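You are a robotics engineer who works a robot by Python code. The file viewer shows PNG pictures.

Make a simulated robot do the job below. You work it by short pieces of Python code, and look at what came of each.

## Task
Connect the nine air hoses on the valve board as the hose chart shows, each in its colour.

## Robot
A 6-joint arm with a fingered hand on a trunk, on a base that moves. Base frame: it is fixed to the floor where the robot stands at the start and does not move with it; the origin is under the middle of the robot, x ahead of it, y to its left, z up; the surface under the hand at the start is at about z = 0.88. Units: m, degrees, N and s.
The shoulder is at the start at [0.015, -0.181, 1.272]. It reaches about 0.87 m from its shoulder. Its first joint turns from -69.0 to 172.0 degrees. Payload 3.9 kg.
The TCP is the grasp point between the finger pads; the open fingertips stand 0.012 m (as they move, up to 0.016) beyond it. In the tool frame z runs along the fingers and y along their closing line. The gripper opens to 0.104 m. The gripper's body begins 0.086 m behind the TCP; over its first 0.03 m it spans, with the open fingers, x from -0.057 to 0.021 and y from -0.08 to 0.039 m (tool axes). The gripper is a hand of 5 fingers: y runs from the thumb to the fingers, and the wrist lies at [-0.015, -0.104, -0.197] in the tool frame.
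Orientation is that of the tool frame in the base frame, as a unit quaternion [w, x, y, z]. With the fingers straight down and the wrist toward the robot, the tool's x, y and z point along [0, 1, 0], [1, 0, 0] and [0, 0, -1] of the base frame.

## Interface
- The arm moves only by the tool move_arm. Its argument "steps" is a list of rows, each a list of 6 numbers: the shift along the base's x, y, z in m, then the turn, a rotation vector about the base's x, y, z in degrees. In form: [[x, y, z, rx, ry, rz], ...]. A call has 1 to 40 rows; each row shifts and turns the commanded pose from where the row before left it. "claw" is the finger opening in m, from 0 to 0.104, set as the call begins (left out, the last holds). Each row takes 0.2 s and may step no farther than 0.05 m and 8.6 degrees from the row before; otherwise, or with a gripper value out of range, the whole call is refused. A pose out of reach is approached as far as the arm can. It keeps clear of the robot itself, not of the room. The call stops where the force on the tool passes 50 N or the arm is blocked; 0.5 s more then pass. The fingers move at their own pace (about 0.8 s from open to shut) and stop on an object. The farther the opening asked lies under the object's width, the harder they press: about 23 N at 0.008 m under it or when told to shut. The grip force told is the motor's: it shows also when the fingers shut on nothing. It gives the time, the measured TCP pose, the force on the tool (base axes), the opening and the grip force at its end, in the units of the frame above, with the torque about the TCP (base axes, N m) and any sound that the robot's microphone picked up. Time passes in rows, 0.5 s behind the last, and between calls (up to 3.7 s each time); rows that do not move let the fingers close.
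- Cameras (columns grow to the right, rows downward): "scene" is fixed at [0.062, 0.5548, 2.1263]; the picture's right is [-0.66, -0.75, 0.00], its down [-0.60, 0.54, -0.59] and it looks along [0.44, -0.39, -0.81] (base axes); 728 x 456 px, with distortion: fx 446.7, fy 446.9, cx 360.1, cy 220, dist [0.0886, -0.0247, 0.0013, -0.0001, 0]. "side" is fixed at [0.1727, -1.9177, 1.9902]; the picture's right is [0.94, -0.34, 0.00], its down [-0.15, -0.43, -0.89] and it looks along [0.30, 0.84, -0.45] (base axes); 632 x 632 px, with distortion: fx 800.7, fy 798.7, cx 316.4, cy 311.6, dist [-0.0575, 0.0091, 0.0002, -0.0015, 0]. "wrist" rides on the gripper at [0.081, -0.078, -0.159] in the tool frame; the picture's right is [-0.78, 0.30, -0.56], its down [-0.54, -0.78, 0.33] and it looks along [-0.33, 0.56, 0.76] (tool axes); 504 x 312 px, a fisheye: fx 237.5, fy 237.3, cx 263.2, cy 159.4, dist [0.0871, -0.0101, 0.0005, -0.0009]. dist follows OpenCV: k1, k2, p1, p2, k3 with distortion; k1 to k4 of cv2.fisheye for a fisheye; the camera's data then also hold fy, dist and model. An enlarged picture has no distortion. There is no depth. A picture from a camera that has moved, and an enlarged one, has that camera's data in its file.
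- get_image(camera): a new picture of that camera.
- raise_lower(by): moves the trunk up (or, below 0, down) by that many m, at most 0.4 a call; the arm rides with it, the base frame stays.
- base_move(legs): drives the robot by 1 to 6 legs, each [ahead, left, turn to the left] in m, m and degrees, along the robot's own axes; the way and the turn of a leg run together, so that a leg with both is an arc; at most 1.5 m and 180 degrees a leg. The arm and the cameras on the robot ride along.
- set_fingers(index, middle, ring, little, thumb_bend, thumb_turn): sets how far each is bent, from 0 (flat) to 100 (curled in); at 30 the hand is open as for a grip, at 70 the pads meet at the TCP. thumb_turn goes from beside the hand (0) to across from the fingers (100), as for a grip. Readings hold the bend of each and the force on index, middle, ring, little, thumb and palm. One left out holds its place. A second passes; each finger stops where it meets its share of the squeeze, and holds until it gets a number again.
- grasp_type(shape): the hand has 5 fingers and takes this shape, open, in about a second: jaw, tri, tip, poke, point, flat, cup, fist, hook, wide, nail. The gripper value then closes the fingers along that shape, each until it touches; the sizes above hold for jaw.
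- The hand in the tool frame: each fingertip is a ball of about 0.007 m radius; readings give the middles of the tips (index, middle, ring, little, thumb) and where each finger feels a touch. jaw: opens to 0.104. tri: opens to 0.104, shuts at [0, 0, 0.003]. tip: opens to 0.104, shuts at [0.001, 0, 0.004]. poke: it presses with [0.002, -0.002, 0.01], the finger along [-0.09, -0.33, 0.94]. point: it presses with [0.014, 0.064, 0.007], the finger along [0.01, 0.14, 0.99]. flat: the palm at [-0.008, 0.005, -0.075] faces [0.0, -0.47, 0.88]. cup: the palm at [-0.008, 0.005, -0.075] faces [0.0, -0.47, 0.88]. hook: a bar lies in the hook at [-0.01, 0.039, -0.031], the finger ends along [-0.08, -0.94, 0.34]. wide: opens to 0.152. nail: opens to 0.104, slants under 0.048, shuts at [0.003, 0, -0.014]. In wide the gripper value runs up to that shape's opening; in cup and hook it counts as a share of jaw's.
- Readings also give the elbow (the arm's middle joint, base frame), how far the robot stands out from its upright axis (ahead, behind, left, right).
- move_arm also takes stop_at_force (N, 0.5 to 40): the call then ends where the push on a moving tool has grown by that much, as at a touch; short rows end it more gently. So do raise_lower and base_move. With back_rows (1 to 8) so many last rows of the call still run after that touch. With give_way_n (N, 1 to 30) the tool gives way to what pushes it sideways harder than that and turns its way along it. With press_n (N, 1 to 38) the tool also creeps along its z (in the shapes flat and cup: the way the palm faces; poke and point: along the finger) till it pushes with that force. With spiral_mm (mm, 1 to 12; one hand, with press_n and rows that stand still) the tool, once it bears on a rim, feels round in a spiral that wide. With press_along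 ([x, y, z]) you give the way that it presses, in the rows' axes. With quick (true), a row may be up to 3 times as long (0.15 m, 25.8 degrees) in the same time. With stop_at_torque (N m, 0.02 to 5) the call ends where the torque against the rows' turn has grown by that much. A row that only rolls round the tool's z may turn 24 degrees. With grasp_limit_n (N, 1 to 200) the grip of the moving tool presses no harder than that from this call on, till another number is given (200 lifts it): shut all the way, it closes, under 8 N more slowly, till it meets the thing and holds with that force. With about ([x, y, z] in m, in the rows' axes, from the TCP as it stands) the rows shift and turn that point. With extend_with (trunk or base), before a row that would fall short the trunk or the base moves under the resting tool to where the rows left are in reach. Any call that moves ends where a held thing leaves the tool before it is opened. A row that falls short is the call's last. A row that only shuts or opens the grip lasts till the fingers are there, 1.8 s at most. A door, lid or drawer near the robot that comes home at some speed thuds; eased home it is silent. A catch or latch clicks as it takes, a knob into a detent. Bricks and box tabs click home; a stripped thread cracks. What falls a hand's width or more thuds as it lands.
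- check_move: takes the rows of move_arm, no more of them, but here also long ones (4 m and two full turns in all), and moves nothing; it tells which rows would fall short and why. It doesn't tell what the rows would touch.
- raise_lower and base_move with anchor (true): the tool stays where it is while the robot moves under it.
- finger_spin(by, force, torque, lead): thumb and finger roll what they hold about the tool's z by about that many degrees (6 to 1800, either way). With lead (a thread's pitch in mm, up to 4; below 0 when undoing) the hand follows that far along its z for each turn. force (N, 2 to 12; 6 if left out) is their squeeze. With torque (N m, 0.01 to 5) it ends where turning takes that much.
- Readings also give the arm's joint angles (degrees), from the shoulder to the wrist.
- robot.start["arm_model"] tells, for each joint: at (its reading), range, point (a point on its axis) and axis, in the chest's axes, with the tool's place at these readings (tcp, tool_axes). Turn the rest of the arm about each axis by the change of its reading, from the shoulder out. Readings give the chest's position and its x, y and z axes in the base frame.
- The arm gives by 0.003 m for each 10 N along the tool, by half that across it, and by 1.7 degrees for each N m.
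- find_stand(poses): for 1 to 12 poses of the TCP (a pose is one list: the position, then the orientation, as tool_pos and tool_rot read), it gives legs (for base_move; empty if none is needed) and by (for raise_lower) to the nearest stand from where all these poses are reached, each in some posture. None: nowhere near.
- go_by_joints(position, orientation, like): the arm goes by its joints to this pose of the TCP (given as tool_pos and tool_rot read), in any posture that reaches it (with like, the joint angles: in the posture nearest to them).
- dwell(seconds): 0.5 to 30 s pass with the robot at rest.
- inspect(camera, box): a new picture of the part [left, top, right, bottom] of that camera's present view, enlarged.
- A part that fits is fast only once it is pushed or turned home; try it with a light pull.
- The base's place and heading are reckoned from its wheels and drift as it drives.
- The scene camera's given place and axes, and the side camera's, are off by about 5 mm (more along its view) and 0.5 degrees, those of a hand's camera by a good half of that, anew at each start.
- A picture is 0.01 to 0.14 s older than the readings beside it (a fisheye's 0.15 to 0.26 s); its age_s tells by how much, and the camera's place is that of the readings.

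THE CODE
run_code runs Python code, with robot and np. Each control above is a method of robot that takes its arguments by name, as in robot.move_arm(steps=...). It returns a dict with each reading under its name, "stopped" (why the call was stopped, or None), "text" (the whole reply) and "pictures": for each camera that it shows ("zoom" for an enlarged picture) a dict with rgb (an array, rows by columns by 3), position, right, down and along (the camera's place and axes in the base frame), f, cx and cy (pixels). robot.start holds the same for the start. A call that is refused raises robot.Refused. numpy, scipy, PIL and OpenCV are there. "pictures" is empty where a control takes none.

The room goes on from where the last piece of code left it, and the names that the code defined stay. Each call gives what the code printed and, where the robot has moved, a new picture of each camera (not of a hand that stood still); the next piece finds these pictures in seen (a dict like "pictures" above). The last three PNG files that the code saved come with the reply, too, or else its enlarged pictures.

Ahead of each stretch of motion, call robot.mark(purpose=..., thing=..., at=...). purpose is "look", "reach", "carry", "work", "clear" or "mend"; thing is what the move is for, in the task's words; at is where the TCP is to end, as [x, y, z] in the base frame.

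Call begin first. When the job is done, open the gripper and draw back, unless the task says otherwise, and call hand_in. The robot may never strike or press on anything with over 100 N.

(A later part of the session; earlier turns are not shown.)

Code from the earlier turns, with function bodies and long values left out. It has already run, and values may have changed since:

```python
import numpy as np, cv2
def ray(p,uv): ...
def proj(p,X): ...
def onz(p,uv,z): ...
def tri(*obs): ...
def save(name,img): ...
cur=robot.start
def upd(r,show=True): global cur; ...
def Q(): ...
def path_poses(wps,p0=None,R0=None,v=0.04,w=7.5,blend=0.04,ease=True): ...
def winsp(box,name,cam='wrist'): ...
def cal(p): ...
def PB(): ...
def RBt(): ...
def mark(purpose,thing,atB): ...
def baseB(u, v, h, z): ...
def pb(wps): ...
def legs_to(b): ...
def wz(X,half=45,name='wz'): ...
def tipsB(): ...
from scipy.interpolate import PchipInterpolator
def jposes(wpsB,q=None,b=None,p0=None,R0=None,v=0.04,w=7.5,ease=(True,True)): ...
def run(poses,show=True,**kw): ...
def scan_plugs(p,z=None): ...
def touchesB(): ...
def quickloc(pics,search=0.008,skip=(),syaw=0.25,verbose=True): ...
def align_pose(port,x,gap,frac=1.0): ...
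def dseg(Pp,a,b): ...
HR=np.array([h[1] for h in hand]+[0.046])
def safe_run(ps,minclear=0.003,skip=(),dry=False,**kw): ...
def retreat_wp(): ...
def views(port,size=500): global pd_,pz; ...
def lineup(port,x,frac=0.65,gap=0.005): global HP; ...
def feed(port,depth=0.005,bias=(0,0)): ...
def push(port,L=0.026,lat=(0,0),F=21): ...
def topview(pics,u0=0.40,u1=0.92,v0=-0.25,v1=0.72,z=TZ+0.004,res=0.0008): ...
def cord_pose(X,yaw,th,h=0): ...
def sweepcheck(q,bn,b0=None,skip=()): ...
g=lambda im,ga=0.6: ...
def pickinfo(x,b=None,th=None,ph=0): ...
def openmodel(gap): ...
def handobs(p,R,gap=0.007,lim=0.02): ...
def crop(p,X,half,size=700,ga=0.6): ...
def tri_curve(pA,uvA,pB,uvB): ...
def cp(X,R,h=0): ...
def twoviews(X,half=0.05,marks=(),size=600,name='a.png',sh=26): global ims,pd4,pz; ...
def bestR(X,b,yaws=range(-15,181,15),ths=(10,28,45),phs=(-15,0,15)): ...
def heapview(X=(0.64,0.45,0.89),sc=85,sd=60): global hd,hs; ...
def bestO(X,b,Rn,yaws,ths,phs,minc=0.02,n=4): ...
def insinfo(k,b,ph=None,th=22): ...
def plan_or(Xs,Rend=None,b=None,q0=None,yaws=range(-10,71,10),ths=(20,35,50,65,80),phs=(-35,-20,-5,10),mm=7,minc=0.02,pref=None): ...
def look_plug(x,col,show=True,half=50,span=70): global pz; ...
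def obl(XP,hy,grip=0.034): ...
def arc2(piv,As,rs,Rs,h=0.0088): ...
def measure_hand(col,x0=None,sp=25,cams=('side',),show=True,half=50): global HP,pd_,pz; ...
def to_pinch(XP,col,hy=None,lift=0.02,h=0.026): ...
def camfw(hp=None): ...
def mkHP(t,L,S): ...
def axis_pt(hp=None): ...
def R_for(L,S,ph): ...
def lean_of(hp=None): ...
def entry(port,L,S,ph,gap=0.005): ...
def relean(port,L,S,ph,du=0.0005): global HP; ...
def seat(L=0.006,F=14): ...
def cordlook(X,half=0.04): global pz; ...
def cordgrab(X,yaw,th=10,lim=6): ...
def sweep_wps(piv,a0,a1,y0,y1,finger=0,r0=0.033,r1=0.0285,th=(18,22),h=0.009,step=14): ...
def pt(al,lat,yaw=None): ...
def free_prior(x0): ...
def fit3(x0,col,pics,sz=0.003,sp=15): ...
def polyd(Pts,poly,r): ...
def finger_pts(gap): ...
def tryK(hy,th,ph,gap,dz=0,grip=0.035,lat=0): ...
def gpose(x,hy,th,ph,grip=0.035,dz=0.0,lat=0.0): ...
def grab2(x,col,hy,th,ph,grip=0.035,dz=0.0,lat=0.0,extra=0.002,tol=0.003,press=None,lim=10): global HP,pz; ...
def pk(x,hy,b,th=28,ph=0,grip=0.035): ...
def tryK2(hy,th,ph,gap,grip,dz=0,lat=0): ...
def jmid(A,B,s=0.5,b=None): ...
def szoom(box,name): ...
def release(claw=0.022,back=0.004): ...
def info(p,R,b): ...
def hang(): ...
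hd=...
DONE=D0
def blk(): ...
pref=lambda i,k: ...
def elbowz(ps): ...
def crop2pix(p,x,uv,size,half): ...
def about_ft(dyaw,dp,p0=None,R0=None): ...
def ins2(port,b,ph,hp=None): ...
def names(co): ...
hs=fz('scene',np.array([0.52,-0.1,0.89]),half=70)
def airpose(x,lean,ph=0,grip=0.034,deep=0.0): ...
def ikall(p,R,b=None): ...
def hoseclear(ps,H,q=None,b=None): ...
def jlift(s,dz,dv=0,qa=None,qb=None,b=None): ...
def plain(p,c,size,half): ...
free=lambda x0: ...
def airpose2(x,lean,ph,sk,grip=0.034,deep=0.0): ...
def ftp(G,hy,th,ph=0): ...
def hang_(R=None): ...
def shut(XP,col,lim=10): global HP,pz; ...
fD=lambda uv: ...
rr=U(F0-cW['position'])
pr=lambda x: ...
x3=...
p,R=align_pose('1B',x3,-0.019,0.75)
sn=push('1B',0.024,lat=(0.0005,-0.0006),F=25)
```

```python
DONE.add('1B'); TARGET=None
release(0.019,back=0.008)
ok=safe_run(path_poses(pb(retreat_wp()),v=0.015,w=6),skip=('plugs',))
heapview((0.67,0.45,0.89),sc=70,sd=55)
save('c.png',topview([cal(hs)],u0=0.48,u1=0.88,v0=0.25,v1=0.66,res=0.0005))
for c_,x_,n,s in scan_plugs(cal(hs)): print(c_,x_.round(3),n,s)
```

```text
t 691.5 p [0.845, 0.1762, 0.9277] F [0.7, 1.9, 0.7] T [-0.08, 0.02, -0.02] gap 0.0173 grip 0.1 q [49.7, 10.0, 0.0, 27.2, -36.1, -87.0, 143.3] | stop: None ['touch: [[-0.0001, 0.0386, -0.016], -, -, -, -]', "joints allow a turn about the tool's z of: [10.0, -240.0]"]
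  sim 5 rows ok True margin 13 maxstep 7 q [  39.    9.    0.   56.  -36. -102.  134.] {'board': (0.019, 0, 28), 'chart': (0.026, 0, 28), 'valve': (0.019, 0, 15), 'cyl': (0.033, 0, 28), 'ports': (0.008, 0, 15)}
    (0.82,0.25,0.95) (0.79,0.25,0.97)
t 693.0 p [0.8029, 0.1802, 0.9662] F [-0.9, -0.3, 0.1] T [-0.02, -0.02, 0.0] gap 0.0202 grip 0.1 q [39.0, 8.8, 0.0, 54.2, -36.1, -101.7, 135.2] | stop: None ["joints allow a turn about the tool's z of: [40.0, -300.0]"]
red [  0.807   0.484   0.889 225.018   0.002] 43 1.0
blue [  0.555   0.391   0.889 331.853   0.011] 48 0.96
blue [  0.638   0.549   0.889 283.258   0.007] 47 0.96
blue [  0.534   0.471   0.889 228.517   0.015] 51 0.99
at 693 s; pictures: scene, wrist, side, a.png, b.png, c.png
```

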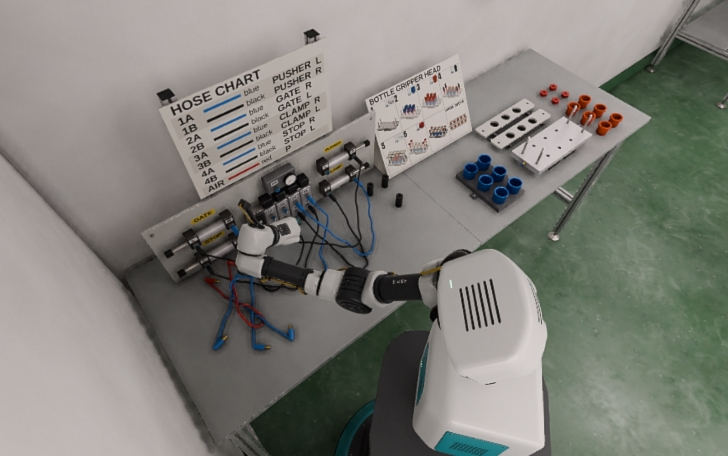

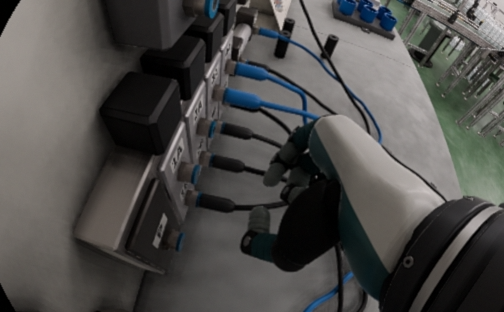

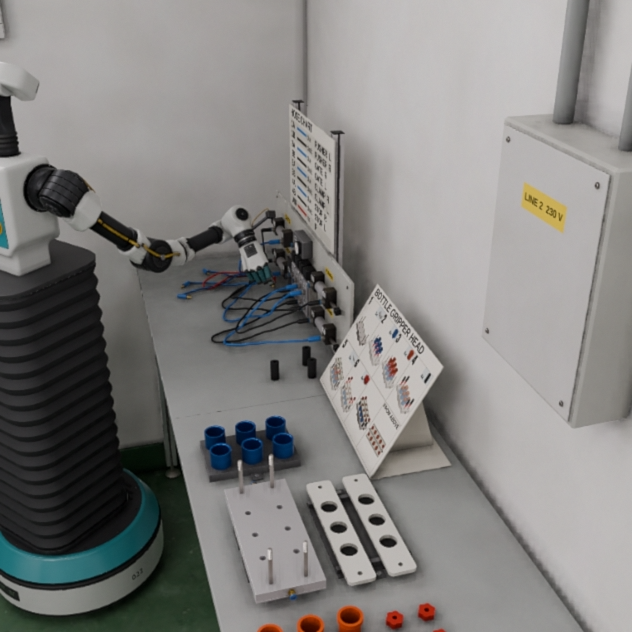

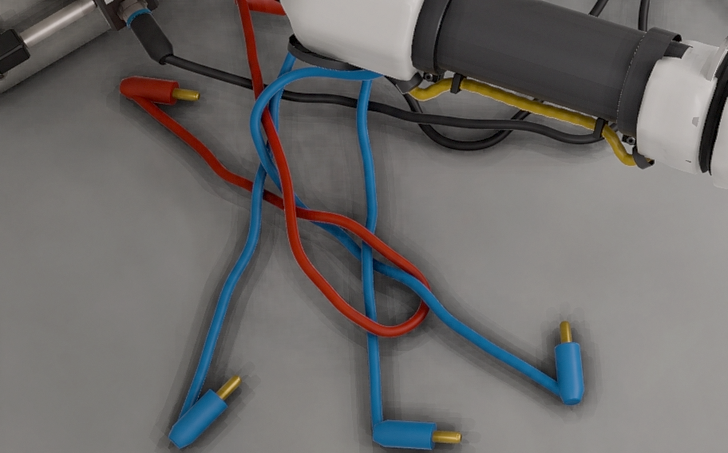

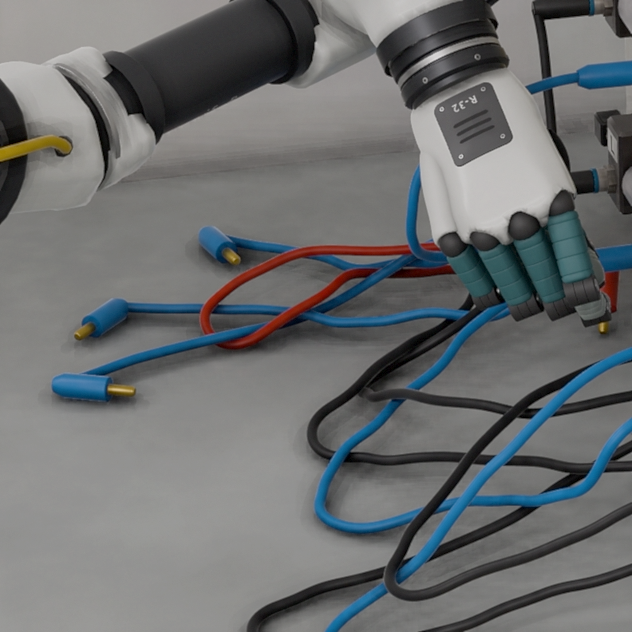

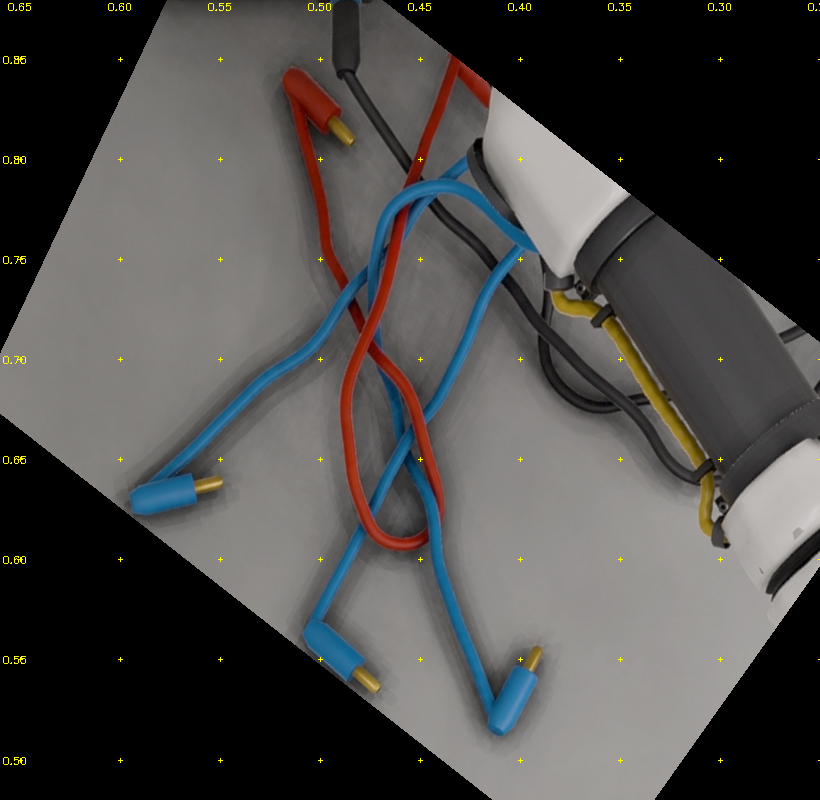

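```python
w=[ftp((0.72,0.23,1.01),4,28,0),ftp((0.63,0.20,1.02),20,28,0)]
mark('clear','draw back from port 1B toward the tangle',w[-1][0])
ps=jposes(w); ok=safe_run(ps+[ps[-1]])
heapview((0.735,0.44,0.91),sc=50,sd=42)
```

```text
sim 8 rows ok True margin 9 maxstep 10 q [  -0.    9.    0.  119.  -36. -104.  107.] {'ports': (0.055, 0, 15), 'plugs': (0.052, 0, 17)}
    (0.77,0.24,0.98) (0.69,0.22,1.00) (0.63,0.20,1.01)
t 695.6 p [0.6446, 0.1429, 1.0069] F [-0.7, -0.3, -1.2] T [0.0, 0.02, 0.01] gap 0.0202 grip 0.0 q [0.7, 7.6, 0.0, 117.6, -38.1, -103.9, 105.4] | stop: None ["joints allow a turn about the tool's z of: [10.0, -90.0]"]
at 696 s; pictures: scene, wrist, side, a.png, b.png
```

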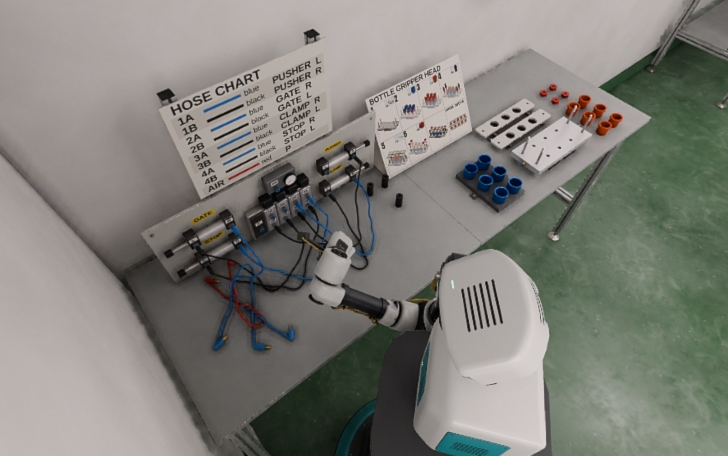

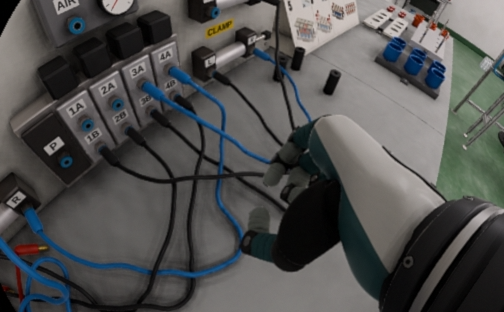

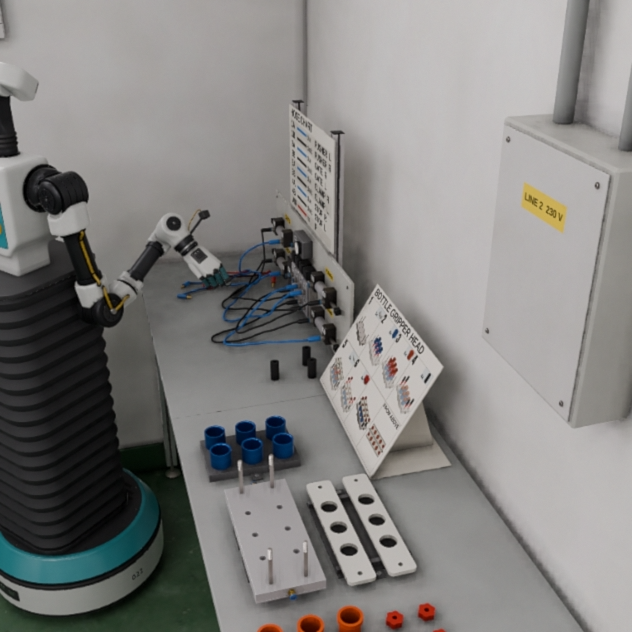

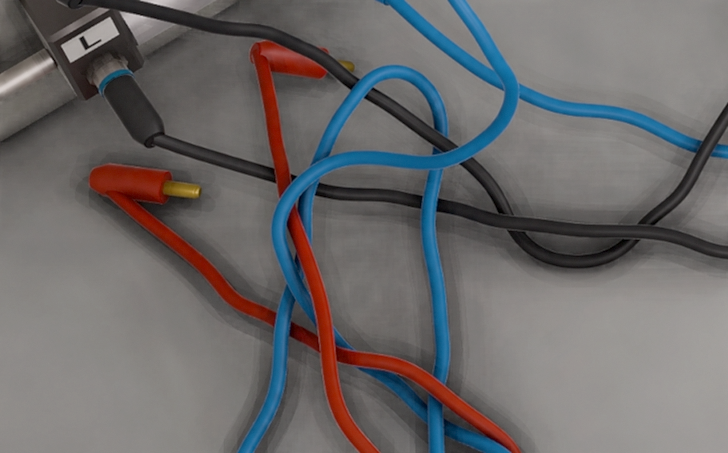

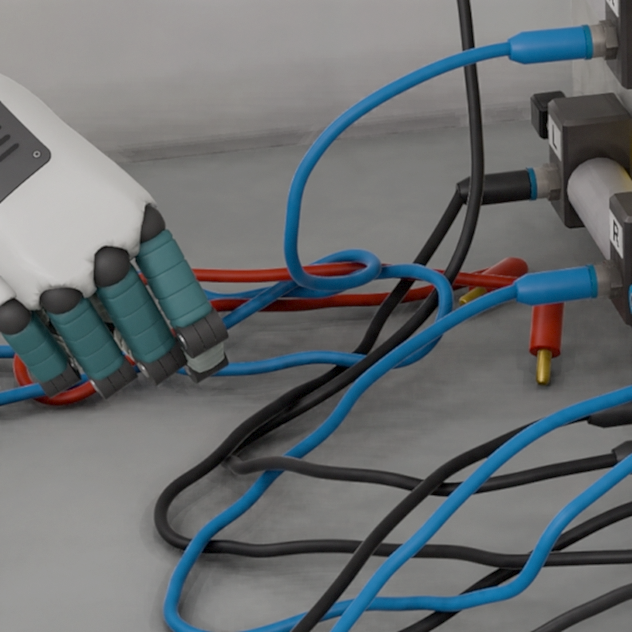

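```python
cs,cd=cal(hs),cal(hd)
np.set_printoptions(suppress=True,precision=3)
def tric(A,B,pa=None,pb_=None):
    "monotone matching of two polylines"
    pa=cs if pa is None else pa; pb_=cd if pb_ is None else pb_
    def dens(A,n):
        A=np.array(A,float); s=np.r_[0,np.cumsum(np.linalg.norm(np.diff(A,axis=0),axis=1))]; return PchipInterpolator(s,A)(np.linspace(0,s[-1],n))
    a=np.array(A,float); b=dens(B,300); ra=np.array([ray(pa,u)[1] for u in a]); rb=np.array([ray(pb_,u)[1] for u in b]); bl=pb_['position']-pa['position']
    n_=np.cross(ra[:,None],rb[None]); E=np.abs(n_@bl)/np.linalg.norm(n_,axis=2); Cst=E.copy(); arg=np.zeros(E.shape,int)
    for i in range(1,len(a)):
        m=np.minimum.accumulate(Cst[i-1]); am=np.array([Cst[i-1][:j+1].argmin() for j in range(300)]); Cst[i]+=m; arg[i]=am
    j=Cst[-1].argmin(); js=[j]
    for i in range(len(a)-1,0,-1): j=arg[i][j]; js.append(j)
    return np.array([np.r_[tri((pa,u),(pb_,b[j]))] for u,j in zip(a,js[::-1])])
Carch=tric([(455,0),(490,45),(512,90),(500,130),(465,153),(420,162),(360,158),(315,172),(285,205),(280,245),(300,295),(340,345)],[(512,48),(460,58),(400,85),(340,122),(303,170),(291,230),(294,270),(315,284),(350,283),(375,270),(355,255),(320,262),(285,285),(228,322)]); print(Carch)
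Br=tric([(325,150),(345,110),(385,73),(420,82),(440,120),(436,175),(428,230),(437,290),(441,350),(436,400)],[(330,290),(385,272),(415,272),(440,282),(446,310),(430,345),(400,360),(350,360),(310,358),(265,367),(222,371)]); print(Br)
print([onz(cs,uv,0.885).round(3) for uv in ((428,230),(437,290),(441,350))])
```

```text
[[0.734 0.374 1.028 0.   ]
 [0.718 0.371 1.011 0.   ]
 [0.711 0.37  0.984 0.   ]
 [0.714 0.379 0.959 0.   ]
 [0.717 0.395 0.953 0.   ]
 [0.732 0.41  0.939 0.   ]
 [0.753 0.427 0.932 0.   ]
 [0.761 0.445 0.929 0.   ]
 [0.756 0.462 0.928 0.   ]
 [0.744 0.472 0.922 0.   ]
 [0.726 0.476 0.91  0.   ]
 [0.703 0.473 0.899 0.   ]]
[[0.767 0.436 0.929 0.   ]
 [0.775 0.421 0.934 0.   ]
 [0.776 0.4   0.942 0.   ]
 [0.777 0.388 0.92  0.   ]
 [0.762 0.389 0.909 0.   ]
 [0.743 0.403 0.905 0.   ]
 [0.725 0.419 0.901 0.   ]
 [0.702 0.429 0.895 0.   ]
 [0.687 0.441 0.887 0.005]
 [0.682 0.453 0.878 0.012]]
[array([0.734, 0.417, 0.885]), array([0.707, 0.428, 0.885]), array([0.683, 0.441, 0.885])]
at 696 s; pictures: none, as the robot has not moved
```

```python
M=np.array([0.707,0.428,0.895])
stroke=[(M,-18,20,5),((0.62,0.38,0.915),5,20,0),((0.55,0.32,0.915),22,20,0),((0.49,0.22,0.915),36,20,0),((0.47,0.10,0.915),48,20,0)]
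for (u,v,h) in ((0.10,0.264,50),(0.10,0.264,58),(0.08,0.33,42),(0.08,0.33,48),(0.08,0.33,54),(0.05,0.33,50),(0.08,0.38,42),(0.08,0.38,48)):
    b=baseB(u,v,h,1.346); print((u,v,h),[[(a[0][0],a[0][1],a[0][3],a[1],a[2]) for a in ikall(*ftp(*s_),b)] for s_ in stroke])
p,R=ftp(*stroke[0]); Hm=openmodel(0.016)@R.T+p
RED=np.array([[0.75,0.495,0.887],[0.70,0.468,0.903],[0.68,0.452,0.905],[0.63,0.44,0.895]]); RED2=np.array([[0.68,0.487,0.915],[0.72,0.478,0.917],[0.76,0.465,0.92]])
def cl(Hm,L): d=np.min([dseg(Hm,L[i],L[i+1]) for i in range(len(L)-1)],0)-HR-0.0025; return int(round(d.min()*1000)),int(d.argmin())
print(handobs(p,R,0.016,0.04),cl(Hm,Carch[:,:3]),cl(Hm,RED),cl(Hm,RED2))
```

```text
(0.1, 0.264, 50) [[(47, 2, 30, 7, 73)], [(18, -4, 79, 7, -61)], [(-4, -9, 105, 14, -98)], [(-31, -6, 125, 17, -80)], [(-65, 27, 132, 1, 36)]]
(0.1, 0.264, 58) [[(38, 10, 46, 7, 59)], [(13, 4, 86, 1, -22)], [(-9, -1, 110, 10, -50)], [(-38, 1, 129, 15, -30)], []]
(0.08, 0.33, 42) [[(47, 0, 31, 13, 68)], [(17, -4, 80, 12, -65)], [(-5, -6, 106, 17, -80)], [(-33, 6, 126, 18, -11)], []]
(0.08, 0.33, 48) [[(40, 6, 43, 12, 55)], [(13, 2, 86, 7, -35)], [(-9, 1, 110, 16, -42)], [(-39, 12, 129, 15, 3)], []]
(0.08, 0.33, 54) [[(34, 12, 52, 8, 54)], [(8, 9, 91, 3, 4)], [(-15, 8, 114, 11, -2)], [(-47, 19, 130, 14, 16)], []]
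(0.05, 0.33, 50) [[(46, 10, 32, 13, 83)], [(15, 7, 83, 7, -4)], [(-8, 8, 109, 14, -1)], [(-39, 22, 127, 17, 33)], []]
(0.08, 0.38, 42) [[(38, 4, 47, 13, 41)], [(11, 1, 88, 11, -41)], [(-12, 2, 112, 20, -34)], [(-43, 21, 129, 15, 25)], []]
(0.08, 0.38, 48) [[(32, 10, 55, 9, 42)], [(6, 8, 93, 6, -1)], [(-17, 9, 116, 15, 8)], [(-52, 28, 130, 14, 41)], []]
{'plugs': (37, 28)} (-1, 15) (-1, 27) (1, 14)
at 696 s; pictures: none, as the robot has not moved
```

```python
bn=baseB(0.07,0.35,44,1.346)
KL=np.array([[0.805,0.49,1.05],[0.80,0.475,0.99],[0.79,0.44,0.945],[0.765,0.41,0.92]])
for Mx in ((0.707,0.428,0.895),(0.70,0.431,0.893)):
 for hy,th,ph in ((-18,20,5),(-25,20,8),(-25,24,8),(-25,16,10),(-32,22,10)):
    p,R=ftp(Mx,hy,th,ph); Hm=openmodel(0.016)@R.T+p
    print(Mx,hy,th,ph,'C',cl(Hm,Carch[:7,:3]),cl(Hm,Carch[7:,:3]),'red',cl(Hm,RED),cl(Hm,RED2),'K',cl(Hm,KL),ikall(p,R,bn))
print(legs_to(bn),sweepcheck(Q(),bn))
```

```text
(0.707, 0.428, 0.895) -18 20 5 C (19, 5) (-1, 15) red (-1, 27) (1, 14) K (35, 28) [([43, 4, 0, 37, -28, -99, 157], 15, 61)]
(0.707, 0.428, 0.895) -25 20 8 C (22, 5) (1, 15) red (-4, 27) (3, 14) K (37, 28) [([45, 5, 0, 36, -24, -100, 163], 9, 69)]
(0.707, 0.428, 0.895) -25 24 8 C (27, 5) (1, 15) red (-7, 27) (2, 14) K (45, 28) [([44, 4, 0, 36, -27, -99, 166], 6, 62)]
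(0.707, 0.428, 0.895) -25 16 10 C (18, 5) (2, 15) red (0, 27) (5, 14) K (34, 28) [([44, 6, 0, 39, -19, -101, 160], 12, 69)]
(0.707, 0.428, 0.895) -32 22 10 C (28, 5) (3, 15) red (-6, 27) (3, 14) K (44, 28) [([47, 5, 0, 32, -22, -100, 171], 1, 76)]
(0.7, 0.431, 0.893) -18 20 5 C (26, 5) (-5, 15) red (-6, 15) (0, 14) K (40, 28) [([42, 4, 0, 39, -28, -100, 157], 15, 56)]
(0.7, 0.431, 0.893) -25 20 8 C (30, 5) (-3, 15) red (-5, 27) (1, 14) K (41, 28) [([44, 4, 0, 38, -24, -101, 163], 9, 63)]
(0.7, 0.431, 0.893) -25 24 8 C (34, 5) (-3, 15) red (-8, 27) (0, 14) K (50, 28) [([42, 3, 0, 38, -28, -100, 166], 6, 57)]
(0.7, 0.431, 0.893) -25 16 10 C (25, 5) (-2, 15) red (-2, 27) (3, 14) K (37, 28) [([43, 5, 0, 41, -20, -102, 160], 12, 63)]
(0.7, 0.431, 0.893) -32 22 10 C (36, 5) (0, 15) red (-6, 26) (2, 14) K (48, 28) [([45, 4, 0, 35, -23, -101, 172], 0, 70)]
[[0.030600089581135553, 0.08256628392848248, 4.732154885611465]] {}
at 696 s; pictures: none, as the robot has not moved
```

```python
M=np.array([0.709,0.427,0.897]); pM,RM=ftp(M,-20,17,7)
mark('reach','loose blue hose in the tangle',pM)
upd(robot.base_move(legs=legs_to(bn))); upd(robot.dwell(seconds=0.5))
ob=quickloc([winsp([0,0,260,200],'loc')],search=0.012,skip=DONE); print(PB().round(3))
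w=[ftp((0.655,0.405,0.965),-2,22,5),(pM-0.03*RM[:,2],RM)]
ps=jposes(w); print(hoseclear(ps,Carch[:,:3])); safe_run(ps,dry=True)
```

```text
t 697.4 p [0.6237, 0.2684, 1.0065] F [0.1, 0.2, 0.0] T [0.01, 0.02, -0.03] gap 0.0202 grip 0.1 q [0.7, 7.8, 0.0, 117.6, -37.9, -104.0, 105.6] | stop: None []
t 697.9 p [0.6235, 0.268, 1.0066] F [-0.1, -0.2, 0.0] T [-0.01, 0.01, 0.01] gap 0.0202 grip 0.0 q [0.7, 7.6, 0.0, 117.7, -38.1, -103.9, 105.4] | stop: None ['mean force: [0.05, 0.06, 0.43]']
loc shift [-0.9  2.6 -0.5] 0.01 [('AIR', np.float64(0.1))]
[0.603 0.327 1.008]
[116, 98, 80, 65, 51, 39, 30, 26, 25]
  sim 9 rows ok True margin 5 maxstep 10 q [  42.    6.    0.   46.  -24. -106.  153.] {'table': (0.041, 8, 18), 'plugs': (0.054, 8, 28)}
    (0.63,0.37,0.97) (0.67,0.42,0.94) (0.70,0.43,0.91)
NOT RUN True {} every row is in reach
at 698 s; pictures: scene, wrist, side, 1176_zoom.png
```

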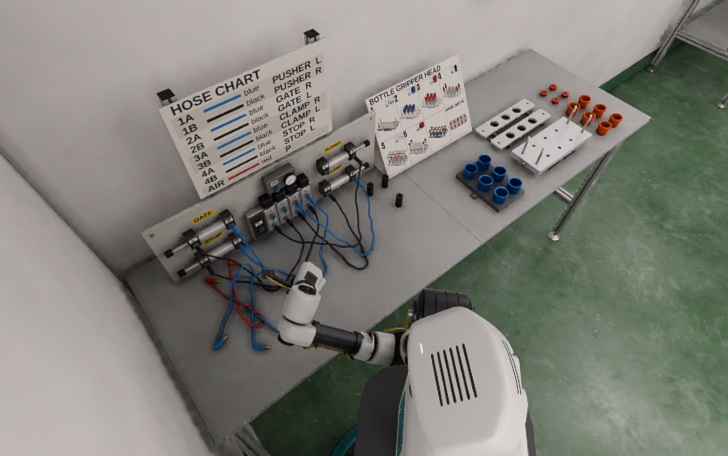

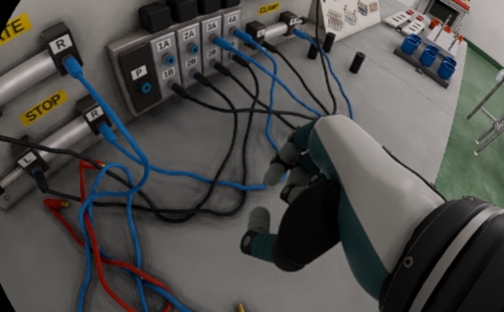

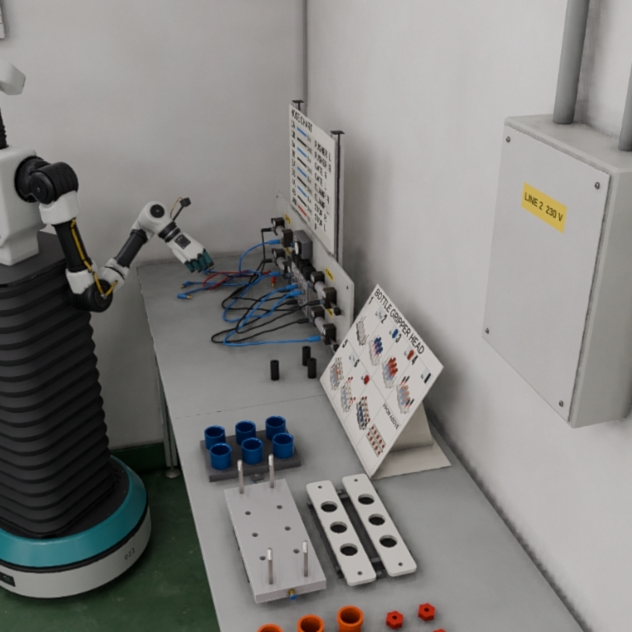

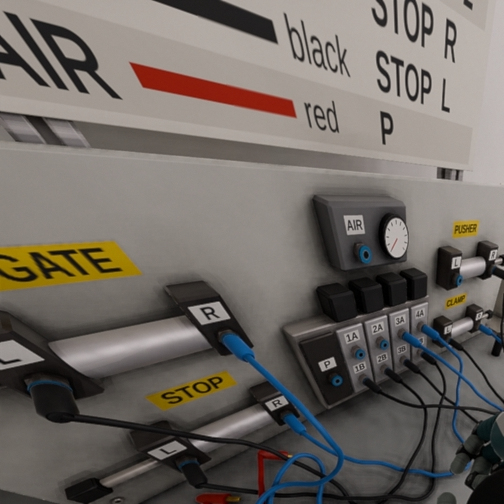

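```python
ob=quickloc([winsp([120,10,230,120],'loc')],search=0.01,skip=DONE)
tW=winsp([30,140,202,312],'tW'); c_=cal(tW); im=g(cv2.resize(tW['rgb'],None,fx=2,fy=2,interpolation=cv2.INTER_CUBIC),0.65).copy()
for X in list(Br[4:8,:3])+[M]: cv2.drawMarker(im,tuple(int(2*v) for v in proj(c_,np.array(X))),(255,0,255),cv2.MARKER_CROSS,10,1)
save('a.png',im)
```

```text
loc shift [ 1.  -0.4 -0. ] 0.03 [('P', np.float64(0.2)), ('1A', np.float64(0.0)), ('2A', np.float64(0.2))]
at 698 s; pictures: a.png
```

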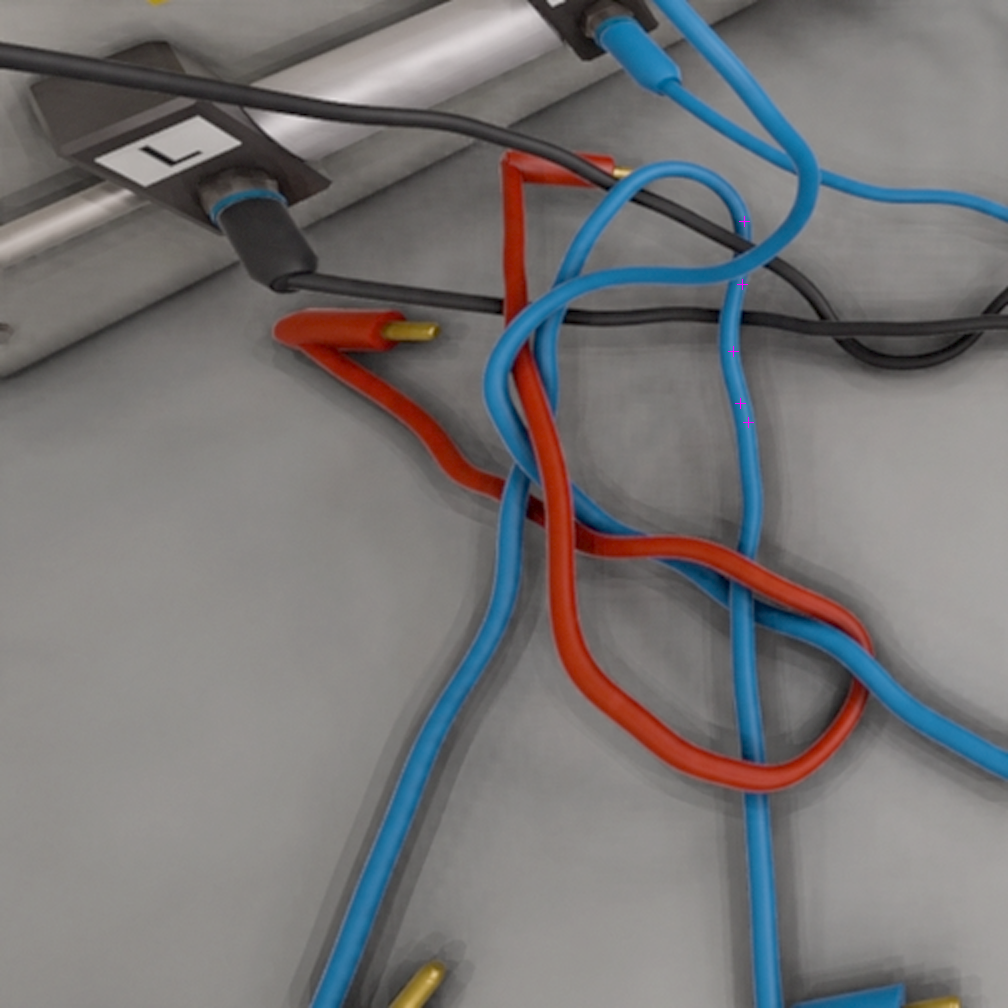

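```python
M=np.array([0.708,0.426,0.896]); pM,RM=ftp(M,-20,17,7)
w=[ftp((0.655,0.405,0.962),-2,24,3),(pM-0.025*RM[:,2],RM)]
ps=jposes(w); ok=safe_run(ps+[ps[-1]],claw=0.017)
pz=wz(M,half=55); c_=cal(pz); im=g(pz['rgb'],0.65).copy()
for X in list(Br[6:8,:3])+[M]: cv2.drawMarker(im,tuple(int(v) for v in proj(c_,np.array(X))),(255,0,255),cv2.MARKER_CROSS,8,1)
save('a.png',im); print(tipsB()[[0,4]].round(4))
```

```text
sim 10 rows ok True margin 6 maxstep 10 q [  42.    6.    0.   45.  -24. -106.  153.] {'table': (0.036, 9, 18), 'plugs': (0.05, 8, 28)}
    (0.61,0.33,1.00) (0.64,0.39,0.95) (0.69,0.42,0.93) (0.70,0.43,0.91)
t 700.9 p [0.7302, 0.3575, 0.9037] F [-0.5, 0.3, -0.7] T [0.02, 0.03, 0.0] gap 0.0174 grip 0.1 q [41.7, 5.0, 0.0, 45.0, -24.6, -105.9, 153.9] | stop: None ["joints allow a turn about the tool's z of: [20.0, -320.0]"]
[[0.695 0.409 0.917]
 [0.705 0.44  0.921]]
at 701 s; pictures: scene, wrist, side, a.png
```

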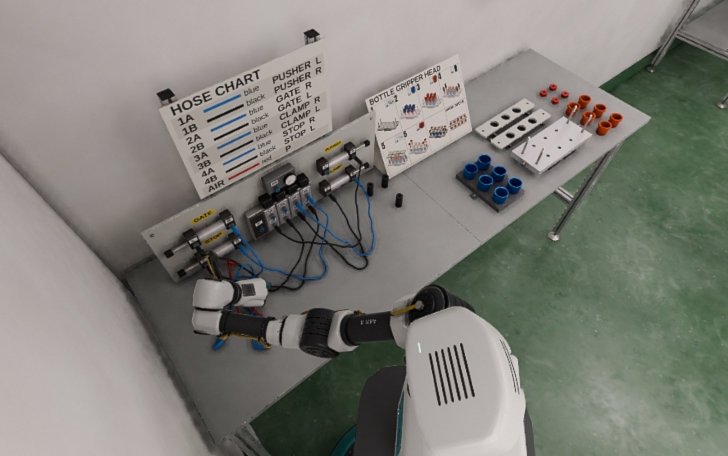

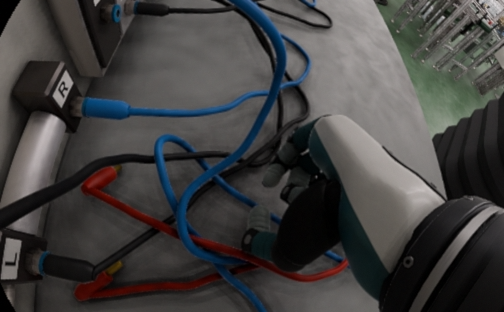

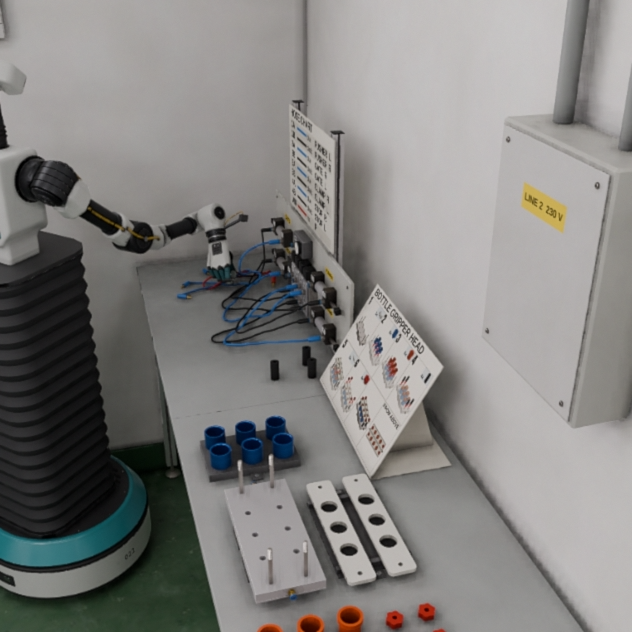

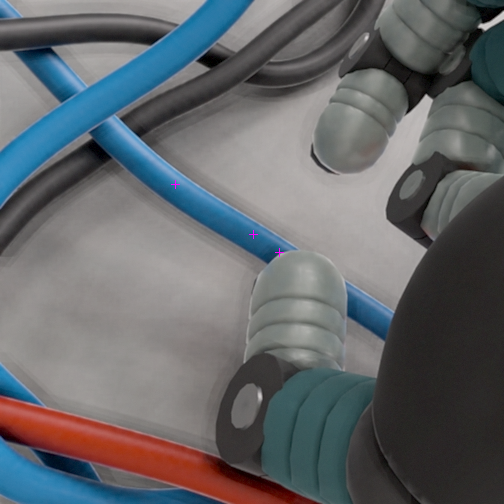

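```python
pM,RM=ftp(M+[0,0,-0.0015],-22,17,7)
a=path_poses(pb([(pM,RM)]),v=0.009,w=4,ease=False); run(a+[a[-1]],stop_at_force=3)
print(((PB()-pM)*1000).round(1),tipsB()[[0,4]].round(4))
pzA=wz(M,half=45)
upd(robot.move_arm(steps=[[0]*6]*6,claw=0.0,grasp_limit_n=10)); print(tipsB()[[0,4]].round(4),cur['finger forces'])
pz=wz(M,half=45); save('a.png',np.hstack([g(pzA['rgb'],0.65),g(pz['rgb'],0.65)]))
```

```text
t 702.3 p [0.7385, 0.3597, 0.879] F [-0.6, -0.9, 0.3] T [0.04, -0.03, 0.0] gap 0.0178 grip 0.2 q [46.7, 5.4, 0.0, 31.3, -23.0, -98.6, 159.1] | stop: None ["joints allow a turn about the tool's z of: [10.0, -300.0]"]
[0.  1.8 0.2] [[0.703 0.412 0.892]
 [0.714 0.442 0.897]]
t 704.8 p [0.7382, 0.3596, 0.879] F [-0.2, -0.2, 0.2] T [-0.04, 0.0, -0.04] gap 0.0001 grip 9.7 q [46.7, 5.4, 0.0, 31.4, -23.0, -98.7, 159.0] | stop: None ['mean force: [0.09, -0.23, 0.26]', "joints allow a turn about the tool's z of: [10.0, -300.0]"]
[[0.708 0.422 0.893]
 [0.713 0.438 0.897]] [0.1, 0.0, 0.0, 0.1, 0.0, 0.1]
at 705 s; pictures: scene, wrist, side, a.png
```

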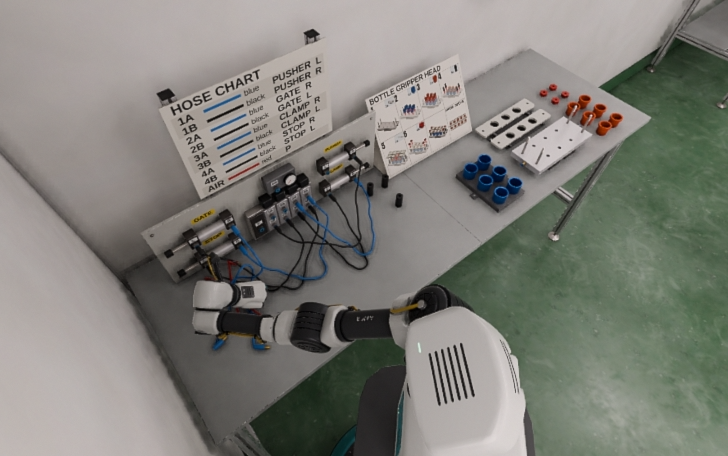

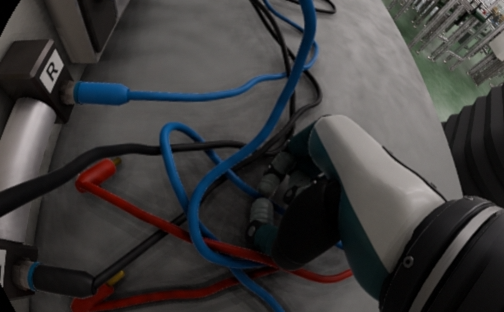

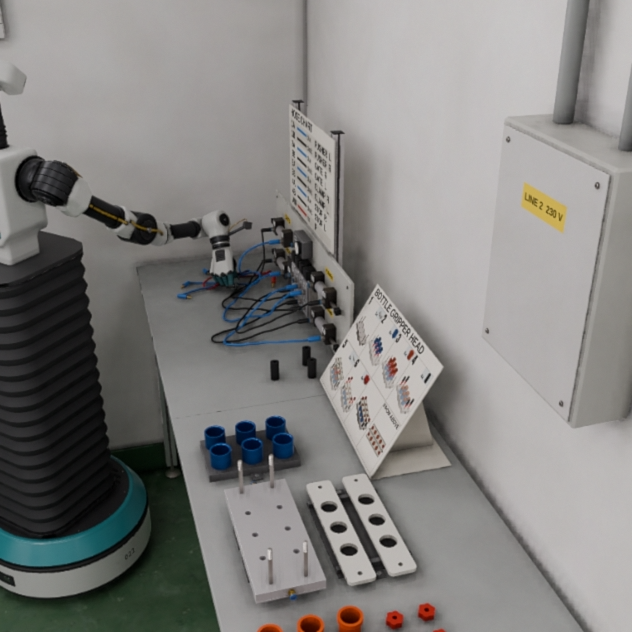

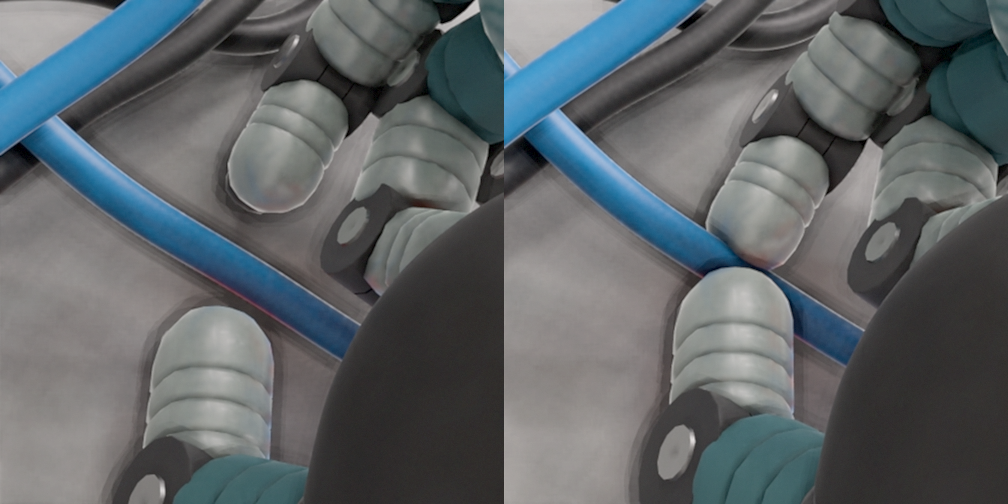

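```python
cA_=cal(pzA); pts=np.array([onz(cA_,uv,0.885) for uv in ((150,217),(250,280),(340,335))]); print(pts.round(4)); yawc=np.degrees(np.arctan2(*(pts[0]-pts[2])[1::-1])); print(yawc)
Xc=pts[1]; p,R=cord_pose(Xc,-24,17,h=0.004); print(ikall(p,R), ((p-PB())*1000).round(1))
```

```text
[[0.72  0.42  0.885]
 [0.705 0.429 0.885]
 [0.691 0.437 0.885]]
-30.450314006922568
[] [-3.8 -0.5 -1.8]
at 705 s; pictures: none, as the robot has not moved
```

```python
for hy in (-22,-16,-10):
  for th in (17,22):
    print(hy,th,[(ph,[(a[0][3],a[1]) for a in ikall(*ftp((Xc[0],Xc[1],0.887),hy,th,ph))]) for ph in (0,2,4)])
```

```text
-22 17 [(0, []), (2, []), (4, [(20, 11)])]
-22 22 [(0, []), (2, []), (4, [(24, 8)])]
-16 17 [(0, []), (2, [(25, 17)]), (4, [(31, 18)])]
-16 22 [(0, [(24, 13)]), (2, [(29, 14)]), (4, [(34, 15)])]
-10 17 [(0, [(30, 19)]), (2, [(34, 19)]), (4, [(38, 18)])]
-10 22 [(0, [(34, 20)]), (2, [(37, 20)]), (4, [(41, 20)])]
at 705 s; pictures: none, as the robot has not moved
```

```python
Xc=0.7*pts[1]+0.3*pts[0]; p,R=ftp((Xc[0],Xc[1],0.895),-11,16,0.5); print(ikall(*ftp((Xc[0],Xc[1],0.885),-11,16,0.5)))
mark('mend','pinch the loose blue hose again, lower',p)
a=path_poses(pb([(p,R)]),v=0.008,w=4,ease=False); run(a+[a[-1]],claw=0.017)
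b_=path_poses(pb([(p-[0,0,0.010],R)]),v=0.004,ease=False); run(b_,stop_at_force=2.5); print(tipsB()[[0,4]].round(4),touchesB())
upd(robot.move_arm(steps=[[0]*6]*6,claw=0.0,grasp_limit_n=10,press_n=3,press_along=[0,0,-1])); print(tipsB()[[0,4]].round(4),cur['finger forces'])
pz=wz(np.array([Xc[0],Xc[1],0.886]),half=45); save('a.png',g(pz['rgb'],0.65))
```

```text
[([48, 5, 0, 26, -30, -94, 150], 21, 80)]
t 706.1 p [0.7388, 0.3583, 0.8781] F [-0.5, 1.1, -0.8] T [0.01, -0.01, -0.01] gap 0.0184 grip 0.1 q [47.5, 4.2, 0.0, 26.9, -30.2, -96.4, 149.6] | stop: None ["joints allow a turn about the tool's z of: [10.0, -260.0]"]
t 707.5 p [0.741, 0.3568, 0.872] F [-1.2, -0.2, 1.4] T [-0.05, 0.01, -0.03] gap 0.0177 grip 0.0 q [48.0, 4.1, 0.0, 24.5, -30.8, -94.8, 150.4] | stop: stopped in row 3: the force on the tool changed by as much as was asked; the commanded pose now lies on the row's line, as far along as the tool got ["joints allow a turn about the tool's z of: [10.0, -260.0]", "stopped in row 3: the force on the tool changed by as much as was asked; the commanded pose now lies on the row's line, as far along as the tool got"]
[[0.71  0.41  0.888]
 [0.716 0.442 0.888]] []
t 710.5 p [0.7401, 0.3576, 0.8727] F [-0.1, -0.6, 2.9] T [0.04, 0.01, -0.03] gap 0.0015 grip 9.9 q [48.3, 4.1, 0.0, 23.7, -30.7, -94.3, 150.8] | stop: None ['mean force: [-1.0, 0.39, 2.63]', 'touch: [-, -, -, -, [-0.0003, -0.0109, -0.0084]]', "joints allow a turn about the tool's z of: [0.0, -260.0]"]
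[[0.716 0.422 0.89 ]
 [0.713 0.439 0.89 ]] [0.0, 0.0, 0.0, 0.1, 2.9, 0.1]
at 711 s; pictures: scene, wrist, side, a.png
```

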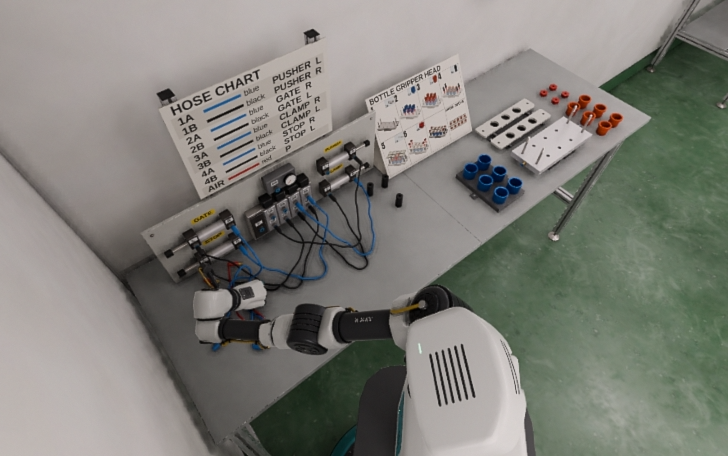

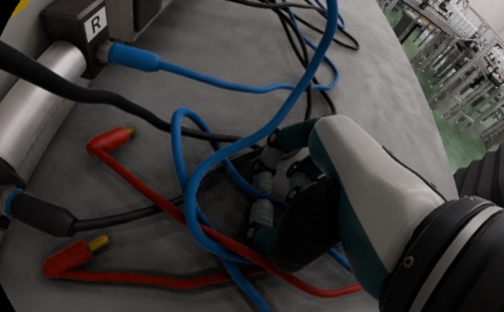

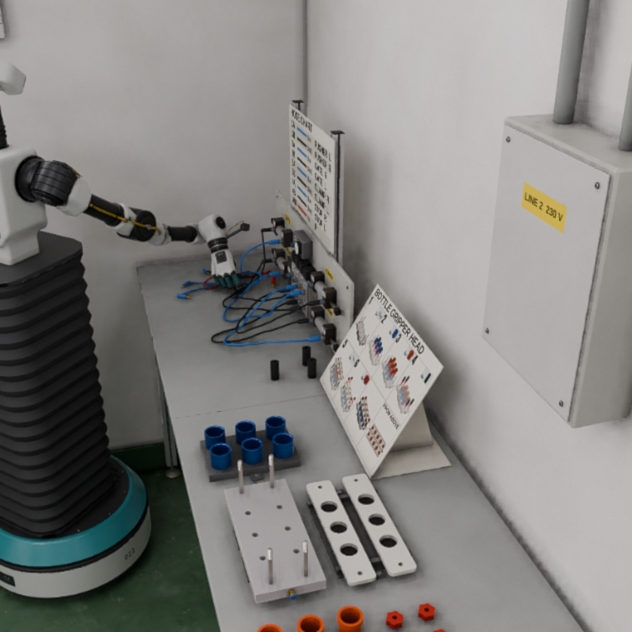

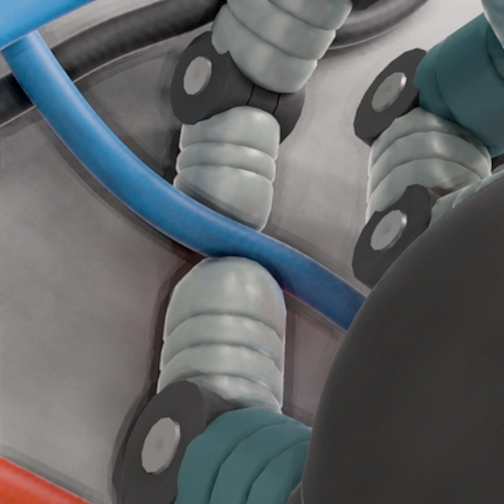

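```python
w=[(PB()+[-0.006,-0.003,0.012],RBt()),ftp((0.66,0.40,0.912),2,22,0),ftp((0.60,0.36,0.915),14,26,0)]
mark('work','pull the loose blue hose out of the tangle',ftp((0.53,0.22,0.91),36,26,0)[0])
ps=jposes(w,v=0.018,w=4); ok=safe_run(ps,skip=('table',))
heapview((0.68,0.42,0.90),sc=60,sd=50)
```

```text
sim 10 rows ok True margin 13 maxstep 11 q [  4.   2.   0.  95. -43. -96. 124.] {'ports': (0.058, 0, 28), 'plugs': (0.028, 0, 28)}
    (0.71,0.42,0.88) (0.68,0.41,0.90) (0.64,0.38,0.90) (0.60,0.36,0.90)
t 713.0 p [0.6275, 0.2986, 0.8992] F [2.6, 1.6, 0.2] T [-0.02, 0.05, -0.07] gap 0.0003 grip 7.6 q [3.5, 0.2, 0.0, 94.2, -44.1, -95.6, 123.9] | stop: None ["joints allow a turn about the tool's z of: [30.0, -10.0]"]
at 713 s; pictures: scene, wrist, side, a.png, b.png
```

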